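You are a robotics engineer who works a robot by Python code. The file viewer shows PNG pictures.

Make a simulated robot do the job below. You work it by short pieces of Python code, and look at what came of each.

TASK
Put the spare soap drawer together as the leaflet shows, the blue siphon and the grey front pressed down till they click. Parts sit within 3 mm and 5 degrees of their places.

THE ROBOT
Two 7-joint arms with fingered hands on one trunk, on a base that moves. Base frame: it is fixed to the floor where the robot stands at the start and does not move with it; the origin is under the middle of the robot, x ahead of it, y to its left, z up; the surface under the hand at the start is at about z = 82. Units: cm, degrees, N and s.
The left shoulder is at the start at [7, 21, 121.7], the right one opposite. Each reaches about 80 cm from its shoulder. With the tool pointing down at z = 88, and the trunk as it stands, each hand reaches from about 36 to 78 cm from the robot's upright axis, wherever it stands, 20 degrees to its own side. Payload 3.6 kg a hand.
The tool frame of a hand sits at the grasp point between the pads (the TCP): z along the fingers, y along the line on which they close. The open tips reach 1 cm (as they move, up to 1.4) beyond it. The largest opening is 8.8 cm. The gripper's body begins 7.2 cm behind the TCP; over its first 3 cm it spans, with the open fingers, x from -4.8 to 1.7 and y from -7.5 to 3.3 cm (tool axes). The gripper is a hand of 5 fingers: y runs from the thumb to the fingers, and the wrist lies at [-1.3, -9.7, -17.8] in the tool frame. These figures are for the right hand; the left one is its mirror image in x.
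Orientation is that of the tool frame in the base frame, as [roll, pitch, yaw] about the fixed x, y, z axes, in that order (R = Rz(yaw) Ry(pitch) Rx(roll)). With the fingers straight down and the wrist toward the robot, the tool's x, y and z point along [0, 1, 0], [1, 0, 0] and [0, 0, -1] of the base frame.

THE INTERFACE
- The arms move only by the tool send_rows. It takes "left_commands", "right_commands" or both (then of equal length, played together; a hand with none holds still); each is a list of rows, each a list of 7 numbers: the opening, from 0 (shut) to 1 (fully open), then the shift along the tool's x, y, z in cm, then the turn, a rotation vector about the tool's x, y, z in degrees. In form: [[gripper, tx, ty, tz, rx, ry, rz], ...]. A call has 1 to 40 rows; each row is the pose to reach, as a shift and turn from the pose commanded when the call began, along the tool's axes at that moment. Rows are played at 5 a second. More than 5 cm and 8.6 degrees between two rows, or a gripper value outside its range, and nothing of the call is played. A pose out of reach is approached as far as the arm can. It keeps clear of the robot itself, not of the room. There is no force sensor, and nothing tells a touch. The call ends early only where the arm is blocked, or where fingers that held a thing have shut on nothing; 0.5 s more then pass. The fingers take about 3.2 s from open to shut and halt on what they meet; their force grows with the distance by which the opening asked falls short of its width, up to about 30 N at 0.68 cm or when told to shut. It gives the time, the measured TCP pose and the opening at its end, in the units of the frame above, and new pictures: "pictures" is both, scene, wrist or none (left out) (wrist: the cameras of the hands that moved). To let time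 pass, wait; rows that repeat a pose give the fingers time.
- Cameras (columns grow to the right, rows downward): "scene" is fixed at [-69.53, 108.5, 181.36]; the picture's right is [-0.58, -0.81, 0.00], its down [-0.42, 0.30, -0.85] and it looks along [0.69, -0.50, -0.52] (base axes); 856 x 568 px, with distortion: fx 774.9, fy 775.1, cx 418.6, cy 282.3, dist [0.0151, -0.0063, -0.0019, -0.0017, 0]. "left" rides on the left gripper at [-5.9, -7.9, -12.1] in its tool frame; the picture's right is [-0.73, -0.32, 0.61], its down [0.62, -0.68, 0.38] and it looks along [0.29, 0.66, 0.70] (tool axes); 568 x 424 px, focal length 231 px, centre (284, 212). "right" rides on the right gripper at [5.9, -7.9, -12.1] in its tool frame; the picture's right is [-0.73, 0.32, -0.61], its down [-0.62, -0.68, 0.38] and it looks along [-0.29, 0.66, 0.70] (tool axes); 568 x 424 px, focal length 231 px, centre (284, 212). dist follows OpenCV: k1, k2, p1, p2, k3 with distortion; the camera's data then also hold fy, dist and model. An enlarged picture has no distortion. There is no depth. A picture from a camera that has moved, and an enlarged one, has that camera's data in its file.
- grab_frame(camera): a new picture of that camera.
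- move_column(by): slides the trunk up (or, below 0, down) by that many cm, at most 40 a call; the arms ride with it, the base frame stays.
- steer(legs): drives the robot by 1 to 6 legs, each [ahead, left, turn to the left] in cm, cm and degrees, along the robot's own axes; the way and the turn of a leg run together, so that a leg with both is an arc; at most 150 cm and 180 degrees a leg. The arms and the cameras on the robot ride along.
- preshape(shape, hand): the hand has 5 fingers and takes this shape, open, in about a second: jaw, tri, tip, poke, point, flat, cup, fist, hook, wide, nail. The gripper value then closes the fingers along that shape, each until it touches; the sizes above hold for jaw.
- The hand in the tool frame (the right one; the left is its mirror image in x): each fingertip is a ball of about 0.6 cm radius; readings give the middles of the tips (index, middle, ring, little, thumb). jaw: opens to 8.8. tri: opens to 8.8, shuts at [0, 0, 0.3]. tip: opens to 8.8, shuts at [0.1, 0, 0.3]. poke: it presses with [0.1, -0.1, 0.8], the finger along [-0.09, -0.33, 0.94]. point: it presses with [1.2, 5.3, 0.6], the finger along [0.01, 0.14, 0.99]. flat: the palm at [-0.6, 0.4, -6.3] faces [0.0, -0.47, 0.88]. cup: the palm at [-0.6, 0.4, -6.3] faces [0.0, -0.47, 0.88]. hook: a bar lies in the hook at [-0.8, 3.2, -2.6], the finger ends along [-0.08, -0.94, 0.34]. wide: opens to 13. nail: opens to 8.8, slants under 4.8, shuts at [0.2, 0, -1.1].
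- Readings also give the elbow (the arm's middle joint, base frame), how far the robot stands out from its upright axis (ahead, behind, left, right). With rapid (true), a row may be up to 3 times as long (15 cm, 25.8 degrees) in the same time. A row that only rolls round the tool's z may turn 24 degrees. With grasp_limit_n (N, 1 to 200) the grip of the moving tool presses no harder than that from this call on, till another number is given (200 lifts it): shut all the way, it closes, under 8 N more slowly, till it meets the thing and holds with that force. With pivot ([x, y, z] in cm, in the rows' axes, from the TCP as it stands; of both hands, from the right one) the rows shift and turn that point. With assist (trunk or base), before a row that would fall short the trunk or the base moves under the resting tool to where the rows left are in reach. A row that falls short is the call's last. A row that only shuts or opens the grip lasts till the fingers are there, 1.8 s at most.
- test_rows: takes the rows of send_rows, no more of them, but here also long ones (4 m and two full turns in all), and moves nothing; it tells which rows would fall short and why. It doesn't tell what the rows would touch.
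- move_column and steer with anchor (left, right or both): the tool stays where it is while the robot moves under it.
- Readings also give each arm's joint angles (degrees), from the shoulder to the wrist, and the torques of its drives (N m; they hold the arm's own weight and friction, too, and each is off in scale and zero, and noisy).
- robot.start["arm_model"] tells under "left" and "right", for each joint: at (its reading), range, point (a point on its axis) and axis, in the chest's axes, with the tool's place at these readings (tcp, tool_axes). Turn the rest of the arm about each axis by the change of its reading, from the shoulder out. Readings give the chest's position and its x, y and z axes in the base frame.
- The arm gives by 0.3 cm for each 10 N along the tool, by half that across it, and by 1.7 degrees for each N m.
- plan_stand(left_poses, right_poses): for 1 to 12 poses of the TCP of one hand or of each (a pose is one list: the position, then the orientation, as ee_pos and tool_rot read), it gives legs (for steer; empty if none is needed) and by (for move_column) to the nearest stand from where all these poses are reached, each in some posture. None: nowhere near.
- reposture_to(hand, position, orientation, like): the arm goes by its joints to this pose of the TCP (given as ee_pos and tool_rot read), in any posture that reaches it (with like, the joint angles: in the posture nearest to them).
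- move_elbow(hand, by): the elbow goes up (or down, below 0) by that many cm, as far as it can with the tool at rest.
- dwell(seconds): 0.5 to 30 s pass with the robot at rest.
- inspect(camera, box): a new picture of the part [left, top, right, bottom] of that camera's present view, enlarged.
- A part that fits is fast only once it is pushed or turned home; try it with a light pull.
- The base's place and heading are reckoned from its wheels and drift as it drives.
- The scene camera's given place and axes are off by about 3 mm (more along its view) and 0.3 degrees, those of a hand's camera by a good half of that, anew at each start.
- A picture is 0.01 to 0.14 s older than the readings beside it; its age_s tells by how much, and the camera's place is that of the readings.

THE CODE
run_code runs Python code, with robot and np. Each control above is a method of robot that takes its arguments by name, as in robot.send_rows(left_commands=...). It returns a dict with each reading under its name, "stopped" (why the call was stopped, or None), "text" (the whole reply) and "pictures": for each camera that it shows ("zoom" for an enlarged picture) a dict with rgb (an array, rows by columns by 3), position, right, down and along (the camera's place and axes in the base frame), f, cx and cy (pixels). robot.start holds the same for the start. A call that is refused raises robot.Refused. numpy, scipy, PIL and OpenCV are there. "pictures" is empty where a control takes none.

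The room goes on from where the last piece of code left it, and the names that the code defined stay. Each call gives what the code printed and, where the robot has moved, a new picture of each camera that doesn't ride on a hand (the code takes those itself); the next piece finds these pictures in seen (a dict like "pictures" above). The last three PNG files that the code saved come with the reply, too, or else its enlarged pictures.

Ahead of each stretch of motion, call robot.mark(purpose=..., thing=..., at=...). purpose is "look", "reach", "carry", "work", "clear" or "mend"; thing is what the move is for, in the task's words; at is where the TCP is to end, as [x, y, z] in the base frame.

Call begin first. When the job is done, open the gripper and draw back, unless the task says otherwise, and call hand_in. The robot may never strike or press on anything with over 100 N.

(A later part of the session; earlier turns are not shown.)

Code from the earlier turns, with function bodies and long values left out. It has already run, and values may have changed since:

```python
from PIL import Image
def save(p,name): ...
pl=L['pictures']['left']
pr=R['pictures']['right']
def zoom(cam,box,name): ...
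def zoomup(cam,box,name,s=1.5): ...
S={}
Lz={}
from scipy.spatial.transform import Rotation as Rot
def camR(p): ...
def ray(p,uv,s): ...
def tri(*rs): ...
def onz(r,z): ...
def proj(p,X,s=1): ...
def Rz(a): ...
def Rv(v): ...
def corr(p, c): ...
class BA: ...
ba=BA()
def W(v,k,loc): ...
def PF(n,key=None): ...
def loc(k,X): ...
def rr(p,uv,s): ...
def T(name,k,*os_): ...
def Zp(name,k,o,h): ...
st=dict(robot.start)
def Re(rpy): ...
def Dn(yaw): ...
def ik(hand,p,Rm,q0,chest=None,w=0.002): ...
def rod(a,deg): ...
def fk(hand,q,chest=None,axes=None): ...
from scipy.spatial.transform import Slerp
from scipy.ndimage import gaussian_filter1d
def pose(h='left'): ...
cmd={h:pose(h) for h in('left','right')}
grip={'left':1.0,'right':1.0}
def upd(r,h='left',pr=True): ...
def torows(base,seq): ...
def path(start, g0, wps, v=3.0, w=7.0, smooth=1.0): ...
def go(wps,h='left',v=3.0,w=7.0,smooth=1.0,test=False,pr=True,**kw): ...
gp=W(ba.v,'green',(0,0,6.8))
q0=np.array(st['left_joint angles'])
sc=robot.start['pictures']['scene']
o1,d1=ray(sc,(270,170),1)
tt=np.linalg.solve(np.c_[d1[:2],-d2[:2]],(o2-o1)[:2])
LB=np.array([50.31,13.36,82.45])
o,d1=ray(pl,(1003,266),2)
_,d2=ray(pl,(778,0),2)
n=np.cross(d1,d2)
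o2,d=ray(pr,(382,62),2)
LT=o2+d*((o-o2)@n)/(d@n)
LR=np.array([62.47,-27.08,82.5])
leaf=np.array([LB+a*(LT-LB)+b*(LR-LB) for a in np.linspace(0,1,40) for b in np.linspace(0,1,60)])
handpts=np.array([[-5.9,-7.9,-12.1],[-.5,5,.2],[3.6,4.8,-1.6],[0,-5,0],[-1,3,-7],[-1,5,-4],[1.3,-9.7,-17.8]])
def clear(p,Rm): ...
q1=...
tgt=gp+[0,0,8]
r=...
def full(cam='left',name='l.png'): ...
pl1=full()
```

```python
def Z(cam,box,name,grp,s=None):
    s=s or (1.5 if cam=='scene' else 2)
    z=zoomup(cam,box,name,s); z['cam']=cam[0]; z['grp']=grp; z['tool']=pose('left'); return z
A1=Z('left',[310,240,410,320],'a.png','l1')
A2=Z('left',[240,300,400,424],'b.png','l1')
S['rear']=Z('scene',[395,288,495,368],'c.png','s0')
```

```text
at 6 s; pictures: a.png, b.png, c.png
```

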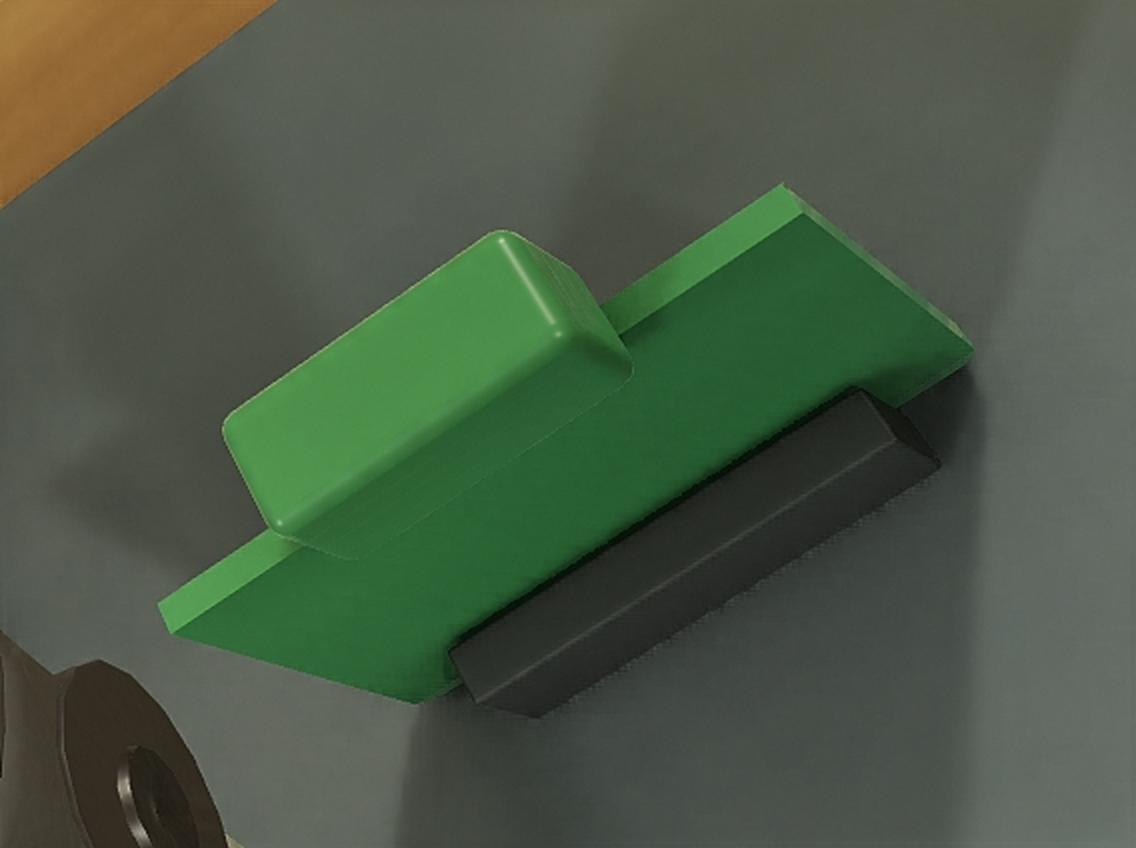

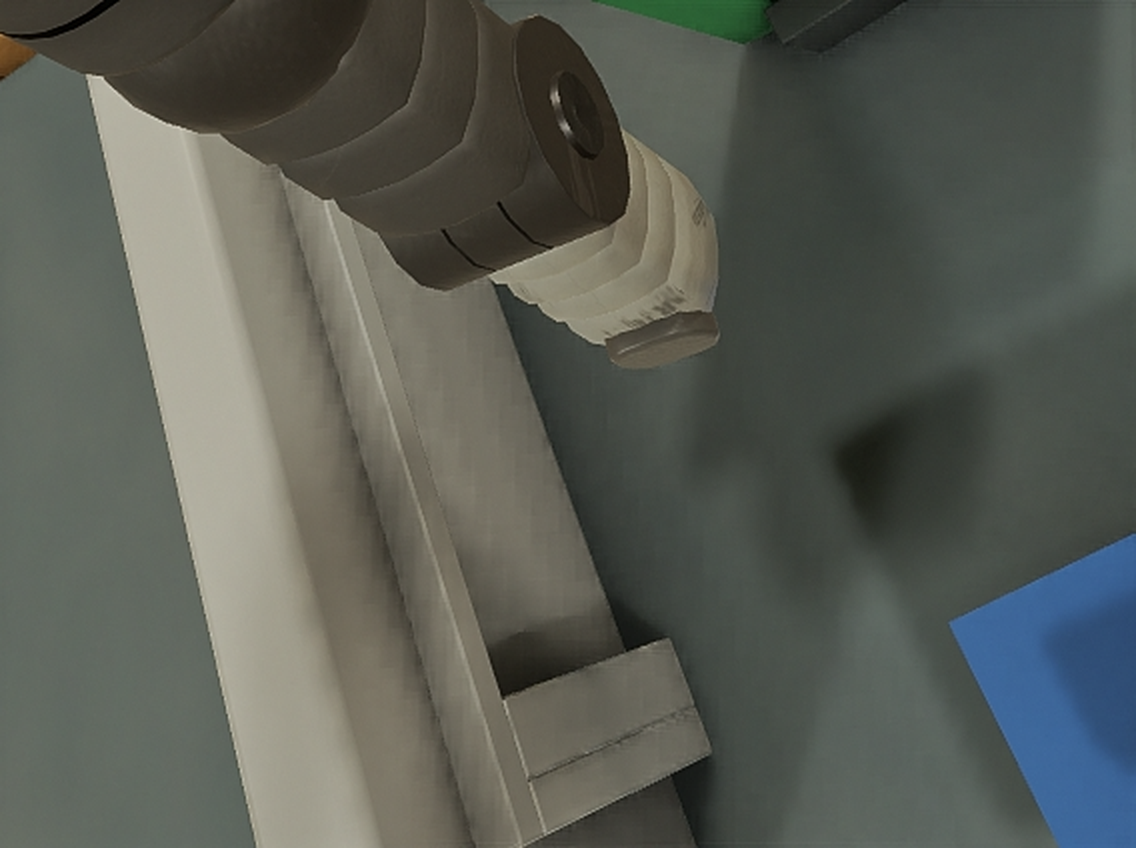

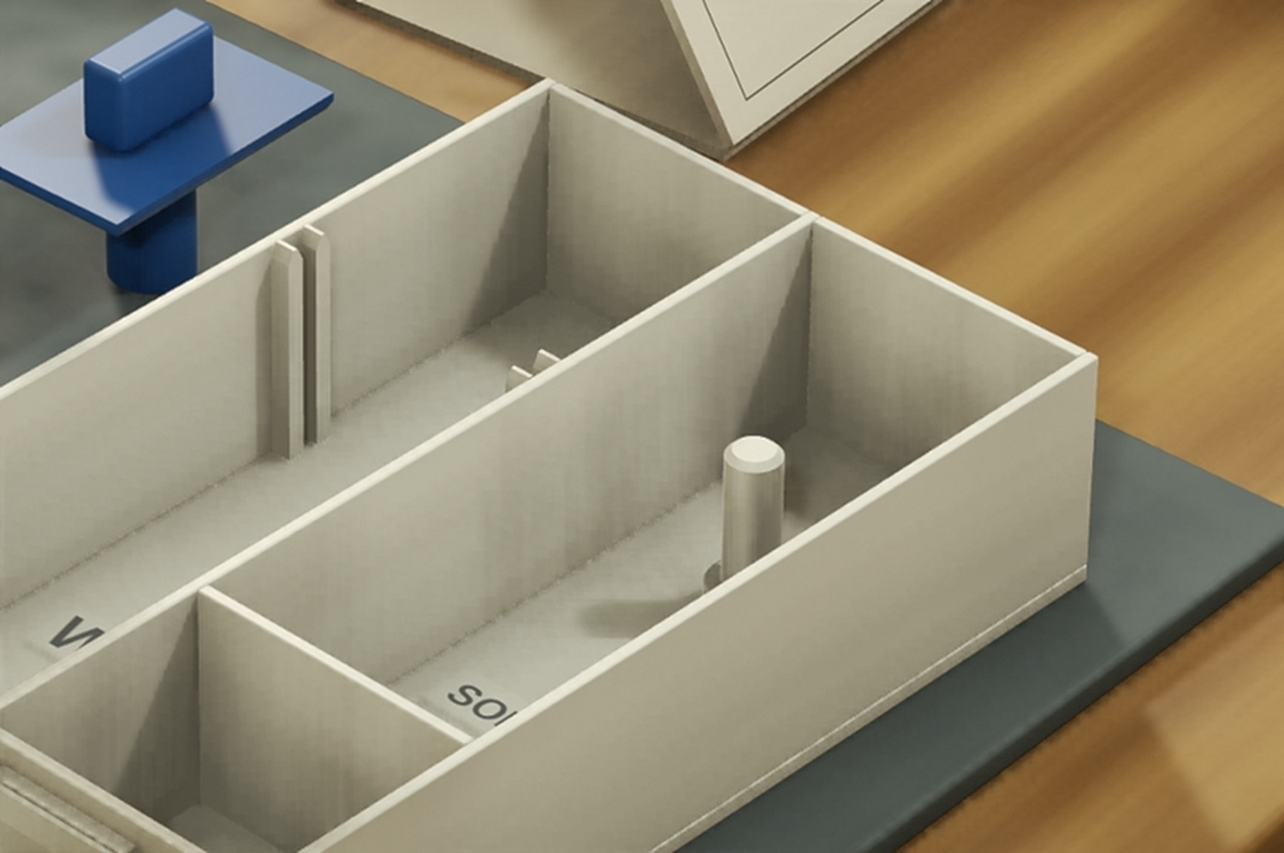

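```python
A3=Z('left',[360,340,510,424],'a.png','l1')
pl1['cam']='l';pl1['grp']='l1'
ba.add('post',[-3.65,-18,4.5],1)
POST=lambda v,k='tray':W(v,k,v['post'])
ba.pt('post',POST,S['rear'],(754,448),1.5); ba.pt('post',POST,Lz['rear'],(854,595),2)
for k,p,uv,sc_ in [('G1',A1,(171,634),2),('G1f',A1,(158,605),2),('G2',A1,(803,211),2),('G2f',A1,(783,183),2),('B1',A2,(949,623),2),
 ('T3',S['rear'],(546,78),1.5),('T4',S['rear'],(1098,356),1.5),('T4b',S['rear'],(1086,579),1.5),('B3',S['rear'],(334,93),1.5),('B2',S['rear'],(114,225),1.5),('Tin',S['rear'],(198,592),1.5)]:
    print(k,proj(ba.cam(p),PF(k)(ba.v),sc_)-uv)
    ba.pt(k,PF(k),p,uv,sc_)
ba.solve()
def onplane(r,k,ax,val):
    o,d=r; ol=loc(k,o); dl=Rz(ba.v[k][2]).T@d; return ol+dl*(val-ol[ax])/dl[ax]
for n,uv in [('lip in bottom',(668,639)),('lip/side bottom',(694,706)),('side out bottom',(711,752)),('back face bottom',(625,650)),('back face bottom',(499,290))]: print(n,onplane(rr(A2,uv,2),'front',2,0))
for n,uv in [('lip in top',(504,697)),('lip/side top',(528,779)),('side out top',(544,834)),('cap top',(522,845)),('cap top',(328,205))]: print(n,onplane(rr(A2,uv,2),'front',1,-1.55))
for n,uv in [('top front edge',(87,76)),('top front edge',(257,847))]: print(n,onplane(rr(A2,uv,2),'front',2,7.33))
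for n,uv in [('gb',(974,349)),('gb',(414,703))]: print(n,onplane(rr(A1,uv,2),'green',1,-.15))
```

```text
G1 [[-10.28  -1.27]]
G1f [[-9.99  0.22]]
G2 [[-8.59  1.42]]
G2f [[-8.02  2.9 ]]
B1 [[-5.85 -2.21]]
T3 [[ 3.55 -0.22]]
T4 [[ 0.59 -0.12]]
T4b [[0.54 0.28]]
B3 [[-0.4   1.33]]
B2 [[3.28 1.11]]
Tin [[-0.16 -0.43]]
  res F3 l0 [-3.01 -0.79]
  res F4 l0 [-3.04 -0.8 ]
  res F3b s0 [ 3.51 -4.54]
  res F4b l0 [ 3.91 -0.43]
rms 0.4512157090304195
cam_s [-0.26  0.06 -0.05  0.09 -0.11  0.08] +- [0.25 0.23 0.34 0.08 0.08 0.12]
cam_l [ 0.01 -0.02 -0.04 -0.01 -0.   -0.02] +- [0.13 0.13 0.13 0.11 0.12 0.11]
cam_r [ 0.03  0.02  0.05 -0.    0.04 -0.04] +- [0.13 0.13 0.14 0.15 0.15 0.14]
z0 [82.78] +- [0.17]
tray [35.92 42.61 10.41] +- [0.13 0.13 0.15]
td [14.97 23.97  5.48  5.87  0.33] +- [0.05 0.07 0.04 0.03 0.03]
green [ 63.2   29.   -76.86] +- [0.13 0.13 0.17]
gd [6.93 5.62 0.29] +- [0.03 0.07 0.01]
blue [ 53.3   26.7  -76.98] +- [0.13 0.13 0.22]
bd [6.81 4.41 3.8 ] +- [0.03 0.03 0.07]
cup [28.66 47.19 28.  ] +- [0.13 0.13 0.17]
cd [5.4  6.86 5.01] +- [0.03 0.03 0.05]
front [59.35 38.93 12.13] +- [0.16 0.13 0.27]
fd [17.34  1.65  7.34] +- [0.11 0.06 0.08]
g_l0 [ 0.01 -0.   -0.   -0.01  0.02 -0.02] +- [0.03 0.03 0.03 0.06 0.06 0.06]
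g_r0 [ 0.    0.    0.   -0.    0.01 -0.01] +- [0.03 0.03 0.03 0.07 0.07 0.07]
post [ -3.62 -18.03   4.37] +- [0.04 0.06 0.08]
g_l1 [-0.01 -0.    0.    0.01 -0.02  0.02] +- [0.03 0.03 0.03 0.07 0.07 0.07]
lip in bottom [-5.21 -1.51  0.  ]
lip/side bottom [-6.04 -1.52  0.  ]
side out bottom [-6.59 -1.52  0.  ]
back face bottom [-5.11 -0.74 -0.  ]
back face bottom [ 0.07 -0.83  0.  ]
lip in top [-5.2  -1.55  4.76]
lip/side top [-6.04 -1.55  4.8 ]
side out top [-6.58 -1.55  4.83]
cap top [-6.58 -1.55  5.36]
cap top [ 1.06 -1.55  5.29]
top front edge [4.1  0.79 7.33]
top front edge [-5.58  0.82  7.33]
gb [ 3.4  -0.15 -0.08]
gb [-3.64 -0.15 -0.06]
at 6 s; pictures: a.png
```

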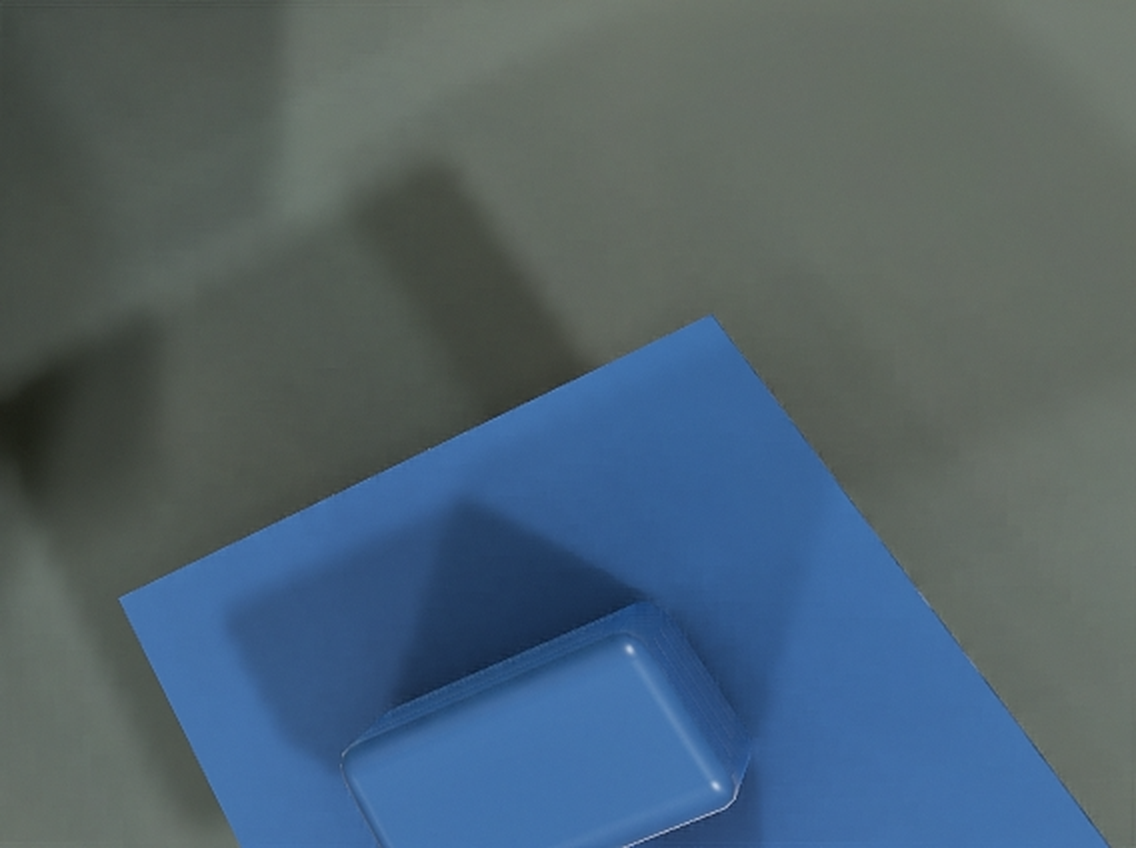

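```python
ba.pt('B1',PF('B1'),A3,(119,599),2); ba.pt('B4',PF('B4'),A3,(711,314),2); ba.solve(show=['blue','bd','z0','green'])
cmd['left']=pose()
gp=W(ba.v,'green',(0,0.02,6.8)); gy=ba.v['green'][2]+180
robot.mark(purpose='reach',thing='green divider',at=list(map(float,gp)))
r=go([(gp+[0,0,2.5],Dn(gy),0.5),(gp,Dn(gy),0.3,1.0)],v=2)
A4=Z('left',[240,170,440,330],'a.png','l2')
A5=Z('scene',[330,240,410,310],'b.png','s0')
```

```text
res F3 l0 [-2.96 -0.78]
  res F4 l0 [-2.98 -0.79]
  res F3b s0 [ 3.47 -4.56]
  res F4b l0 [ 3.89 -0.42]
rms 0.448263426628965
z0 [82.77] +- [0.16]
green [ 63.2   29.   -76.87] +- [0.13 0.13 0.17]
blue [ 53.3   26.69 -76.86] +- [0.13 0.13 0.16]
bd [6.81 4.41 3.79] +- [0.02 0.03 0.07]
t 9.4 stop None | pos [63.25, 28.91, 89.5] rot [-179.8, 0.0, 103.0] w 2.46 
 q [79.1, 47.8, -99.2, 82.5, 49.1, -51.5, 66.7] tq [14.57, 1.59, 5.89, -0.03, -0.35, 0.13, 0.03] chest [0.43, 0.19, 121.58] 
 tips [[-0.71, 1.91, 0.44], [0.74, 1.88, 0.37], [2.16, -0.59, -4.6], [2.98, -0.7, -5.21], [0.02, -2.05, 0.27]]
at 9 s; pictures: scene, a.png, b.png
```

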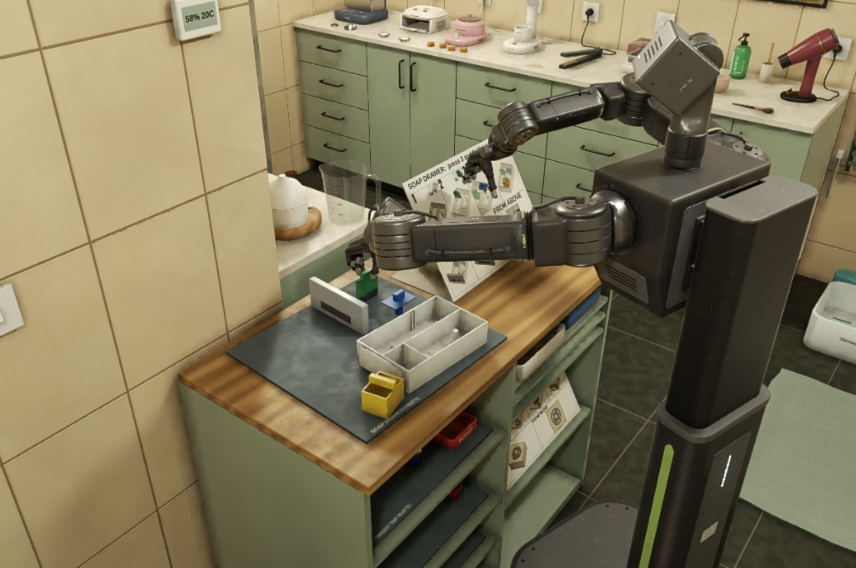

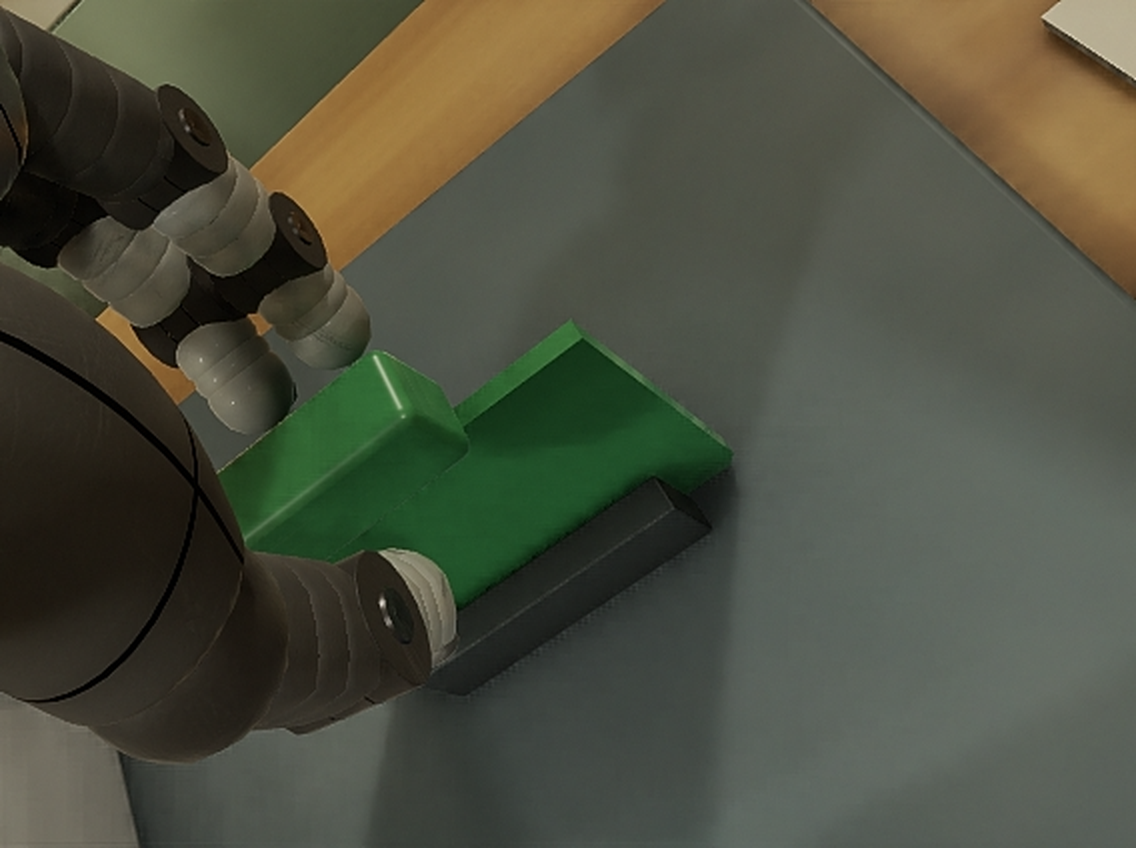

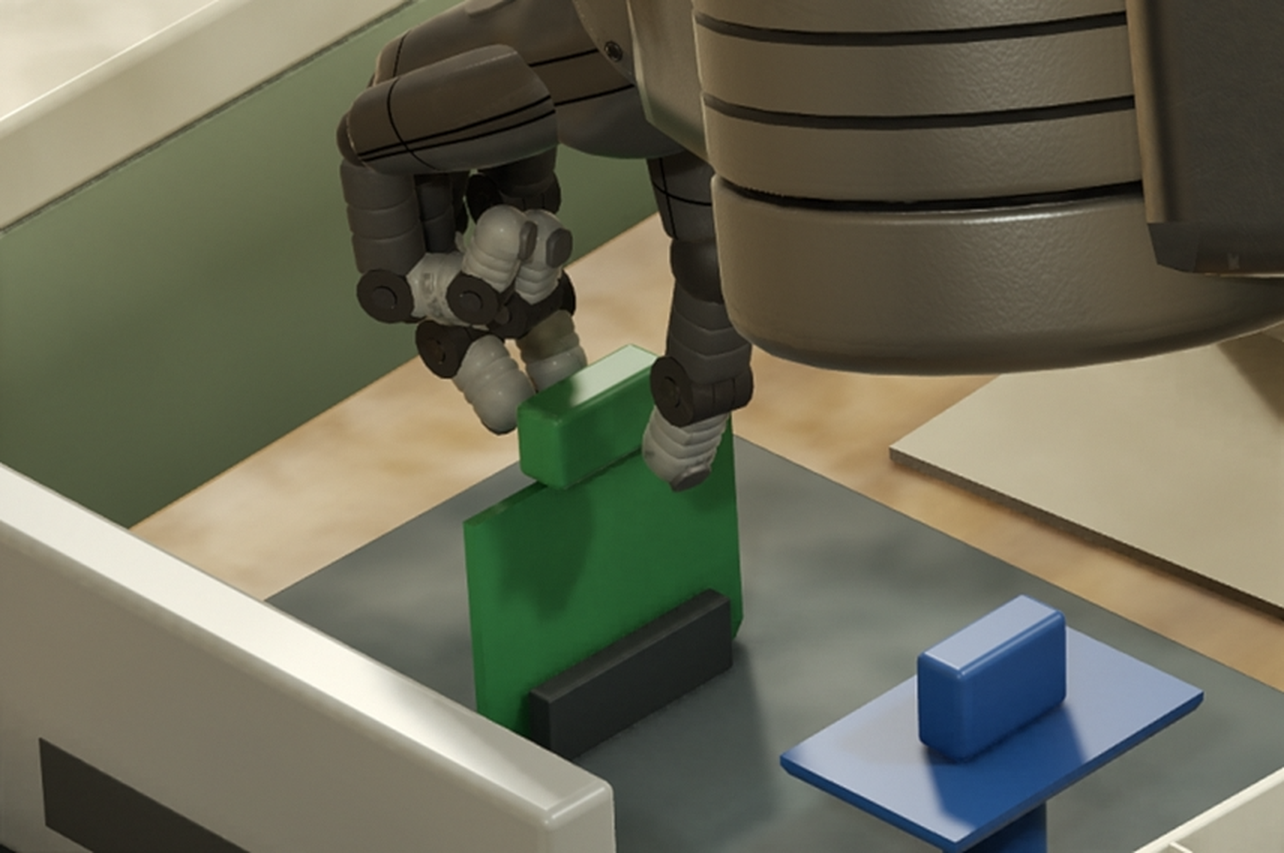

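```python
for k,p,uv,sc_ in [('G2',A4,(583,335),2),('G2f',A4,(572,320),2)]:
    print(k,proj(ba.cam(p),PF(k)(ba.v),sc_)-uv); ba.pt(k,PF(k),p,uv,sc_)
def setgrip(g,n=1,h='left',**kw):
    r=upd(robot.send_rows(**{h+'_commands':[[g,0,0,0,0,0,0]]*n},**kw),h); grip[h]=g; return r
r=setgrip(0,2,grasp_limit_n=15)
A6=Z('left',[240,170,440,330],'a.png','l3')
A7=Z('scene',[330,240,410,310],'b.png','s0')
```

```text
G2 [[-13.6   -8.13]]
G2f [[-13.68  -9.85]]
t 11.2 stop None | pos [63.27, 28.91, 89.5] rot [-179.9, 0.0, 103.0] w 0.56 
 q [79.1, 47.8, -99.2, 82.5, 49.1, -51.5, 66.7] tq [14.18, 1.87, 5.85, 0.28, -0.32, 0.09, 0.06] chest [0.45, 0.19, 121.58] 
 tips [[-0.66, 0.93, 0.32], [0.78, 0.95, 0.41], [2.1, -0.59, -5.11], [2.99, -0.72, -5.62], [0.0, -1.07, 0.2]]
at 11 s; pictures: scene, a.png, b.png
```

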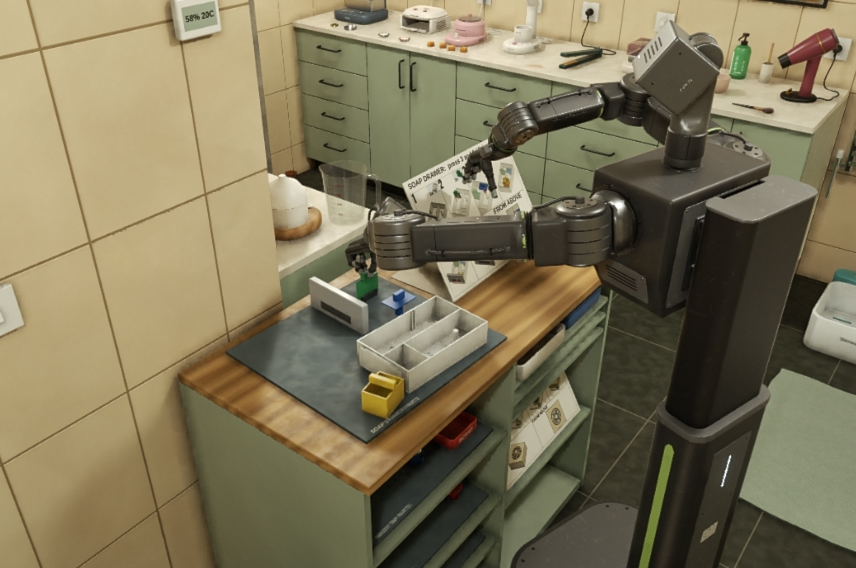

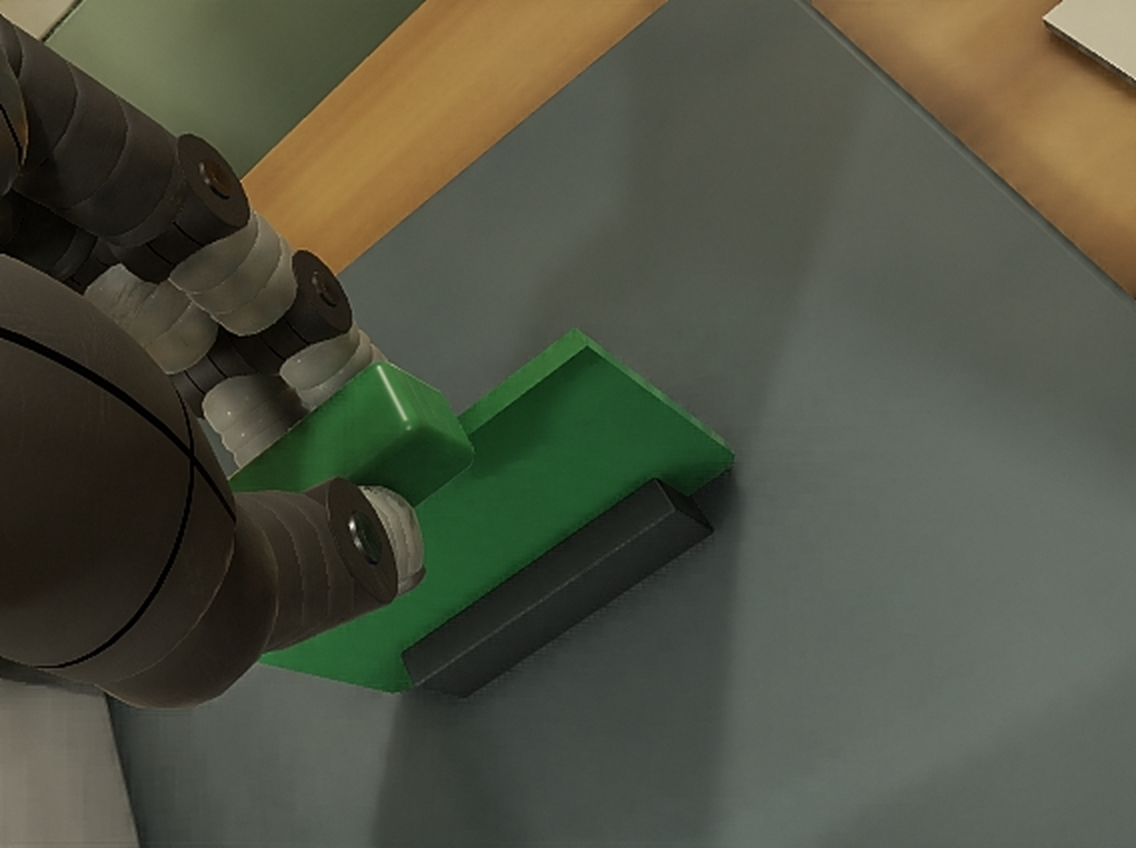

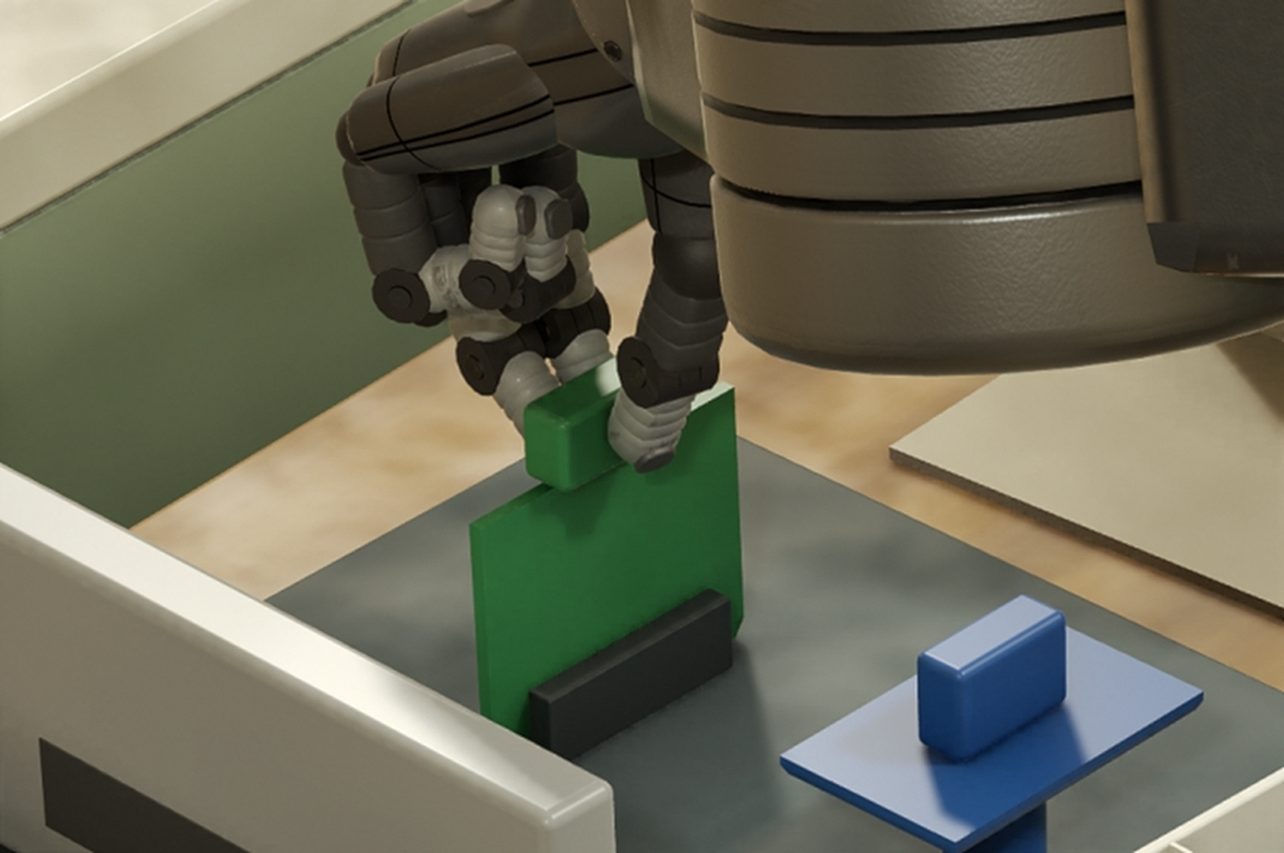

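```python
ty=ba.v['tray'][2]
slot=W(ba.v,'tray',(3.66,-16.02,0.3))
robot.mark(purpose='carry',thing='green divider',at=list(map(float,slot+[0,0,6.75])))
wps=[(gp+[0,0,2.5],Dn(gy),0,1.2),(gp+[0,0,8.3],Dn(gy),0,2.0),(slot+[0,0,14.2],Dn(ty),0)]
seq=path(cmd['left'],0,wps)
t=robot.test_rows(left_commands=torows(cmd['left'],seq))['text']; print(t)
if 'would fall short' not in t:
    r=go(wps)
    pl4=full()
    A8=Z('left',[260,190,440,330],'a.png','l4')
    A9=Z('scene',[375,255,465,345],'b.png','s0')
```

```text
every row is in reach
left fingertips at the last pose, as now bent (base frame): [[42.1, 26.4, 96.8], [43.4, 26.7, 96.8], [44.5, 28.4, 102.3], [45.4, 28.7, 102.8], [42.3, 28.5, 97.0]]
t 16.0 stop None | pos [42.65, 27.31, 97.18] rot [-179.9, -0.2, 10.3] w 0.55 
 q [81.5, 77.8, -92.7, 110.9, 115.2, -56.8, -57.8] tq [8.73, 1.72, 6.23, 0.09, 0.36, 0.1, 0.02] chest [0.37, 0.21, 121.79] 
 tips [[-0.83, 0.99, 0.3], [0.71, 0.86, 0.26], [2.13, -0.37, -5.57], [3.08, -0.5, -5.93], [0.02, -1.1, 0.21]]
at 16 s; pictures: scene, l.png, a.png, b.png
```

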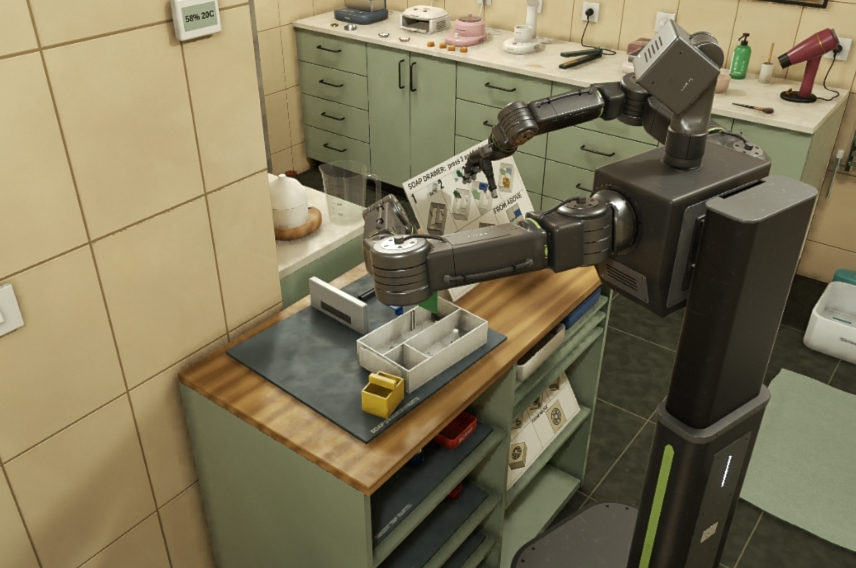

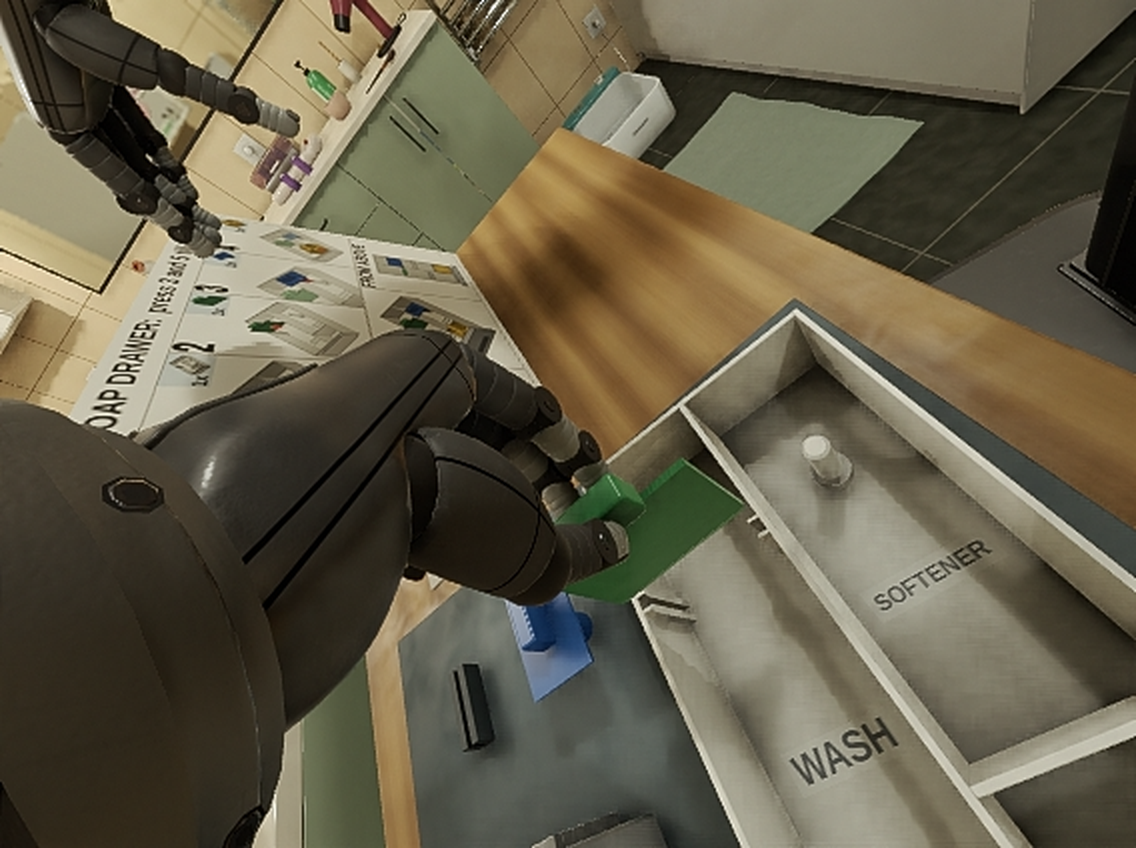

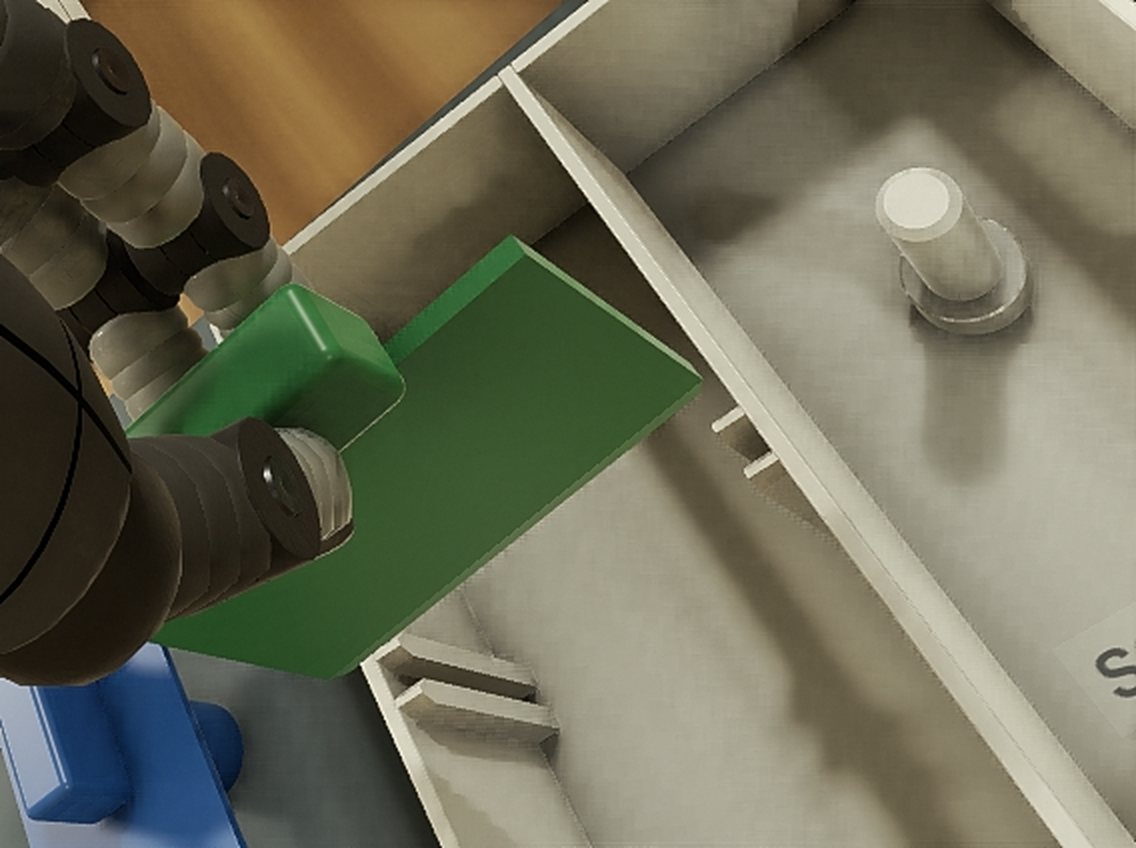

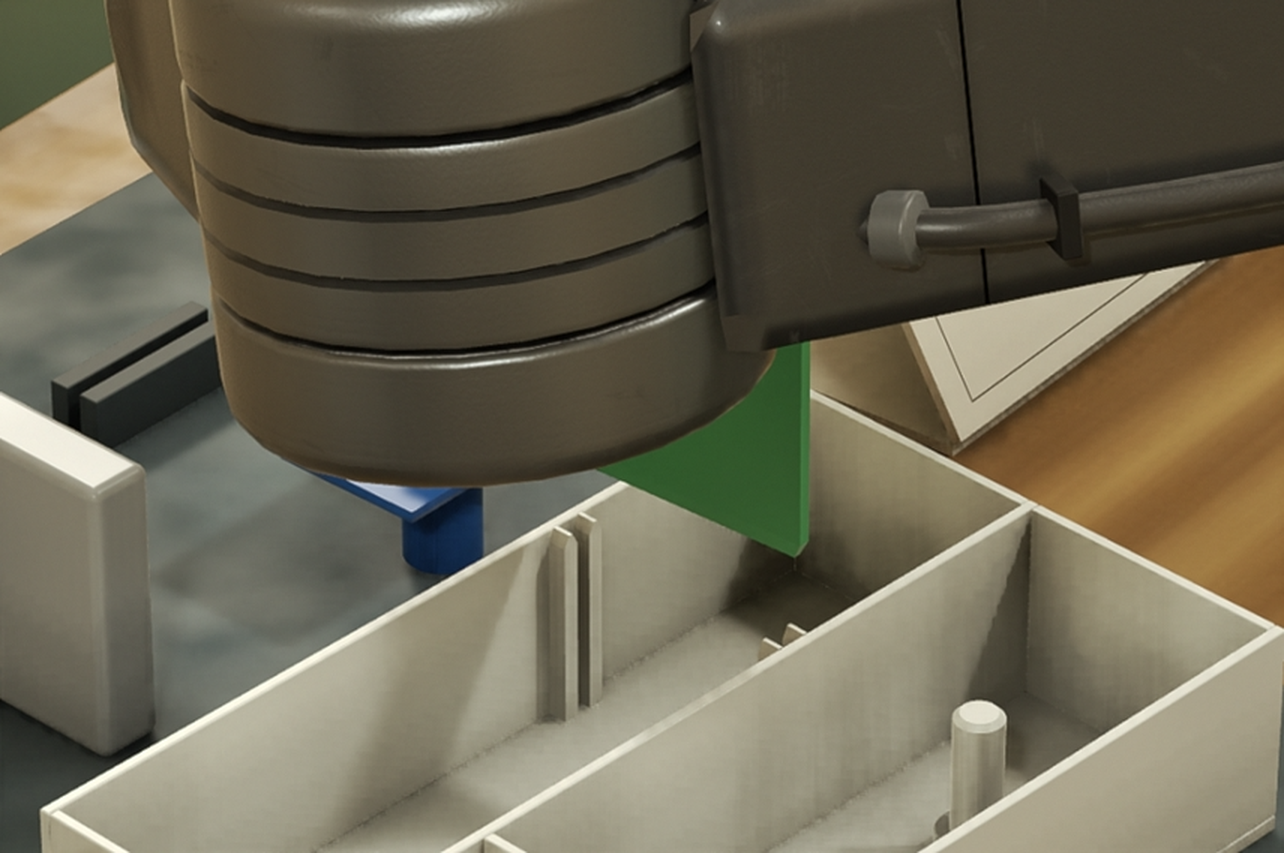

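```python
B1=Z('left',[330,140,450,280],'a.png','l4')
B2=Z('left',[280,220,400,320],'b.png','l4')
B3=Z('left',[440,310,568,424],'c.png','l4')
```

```text
at 16 s; pictures: a.png, b.png, c.png
```

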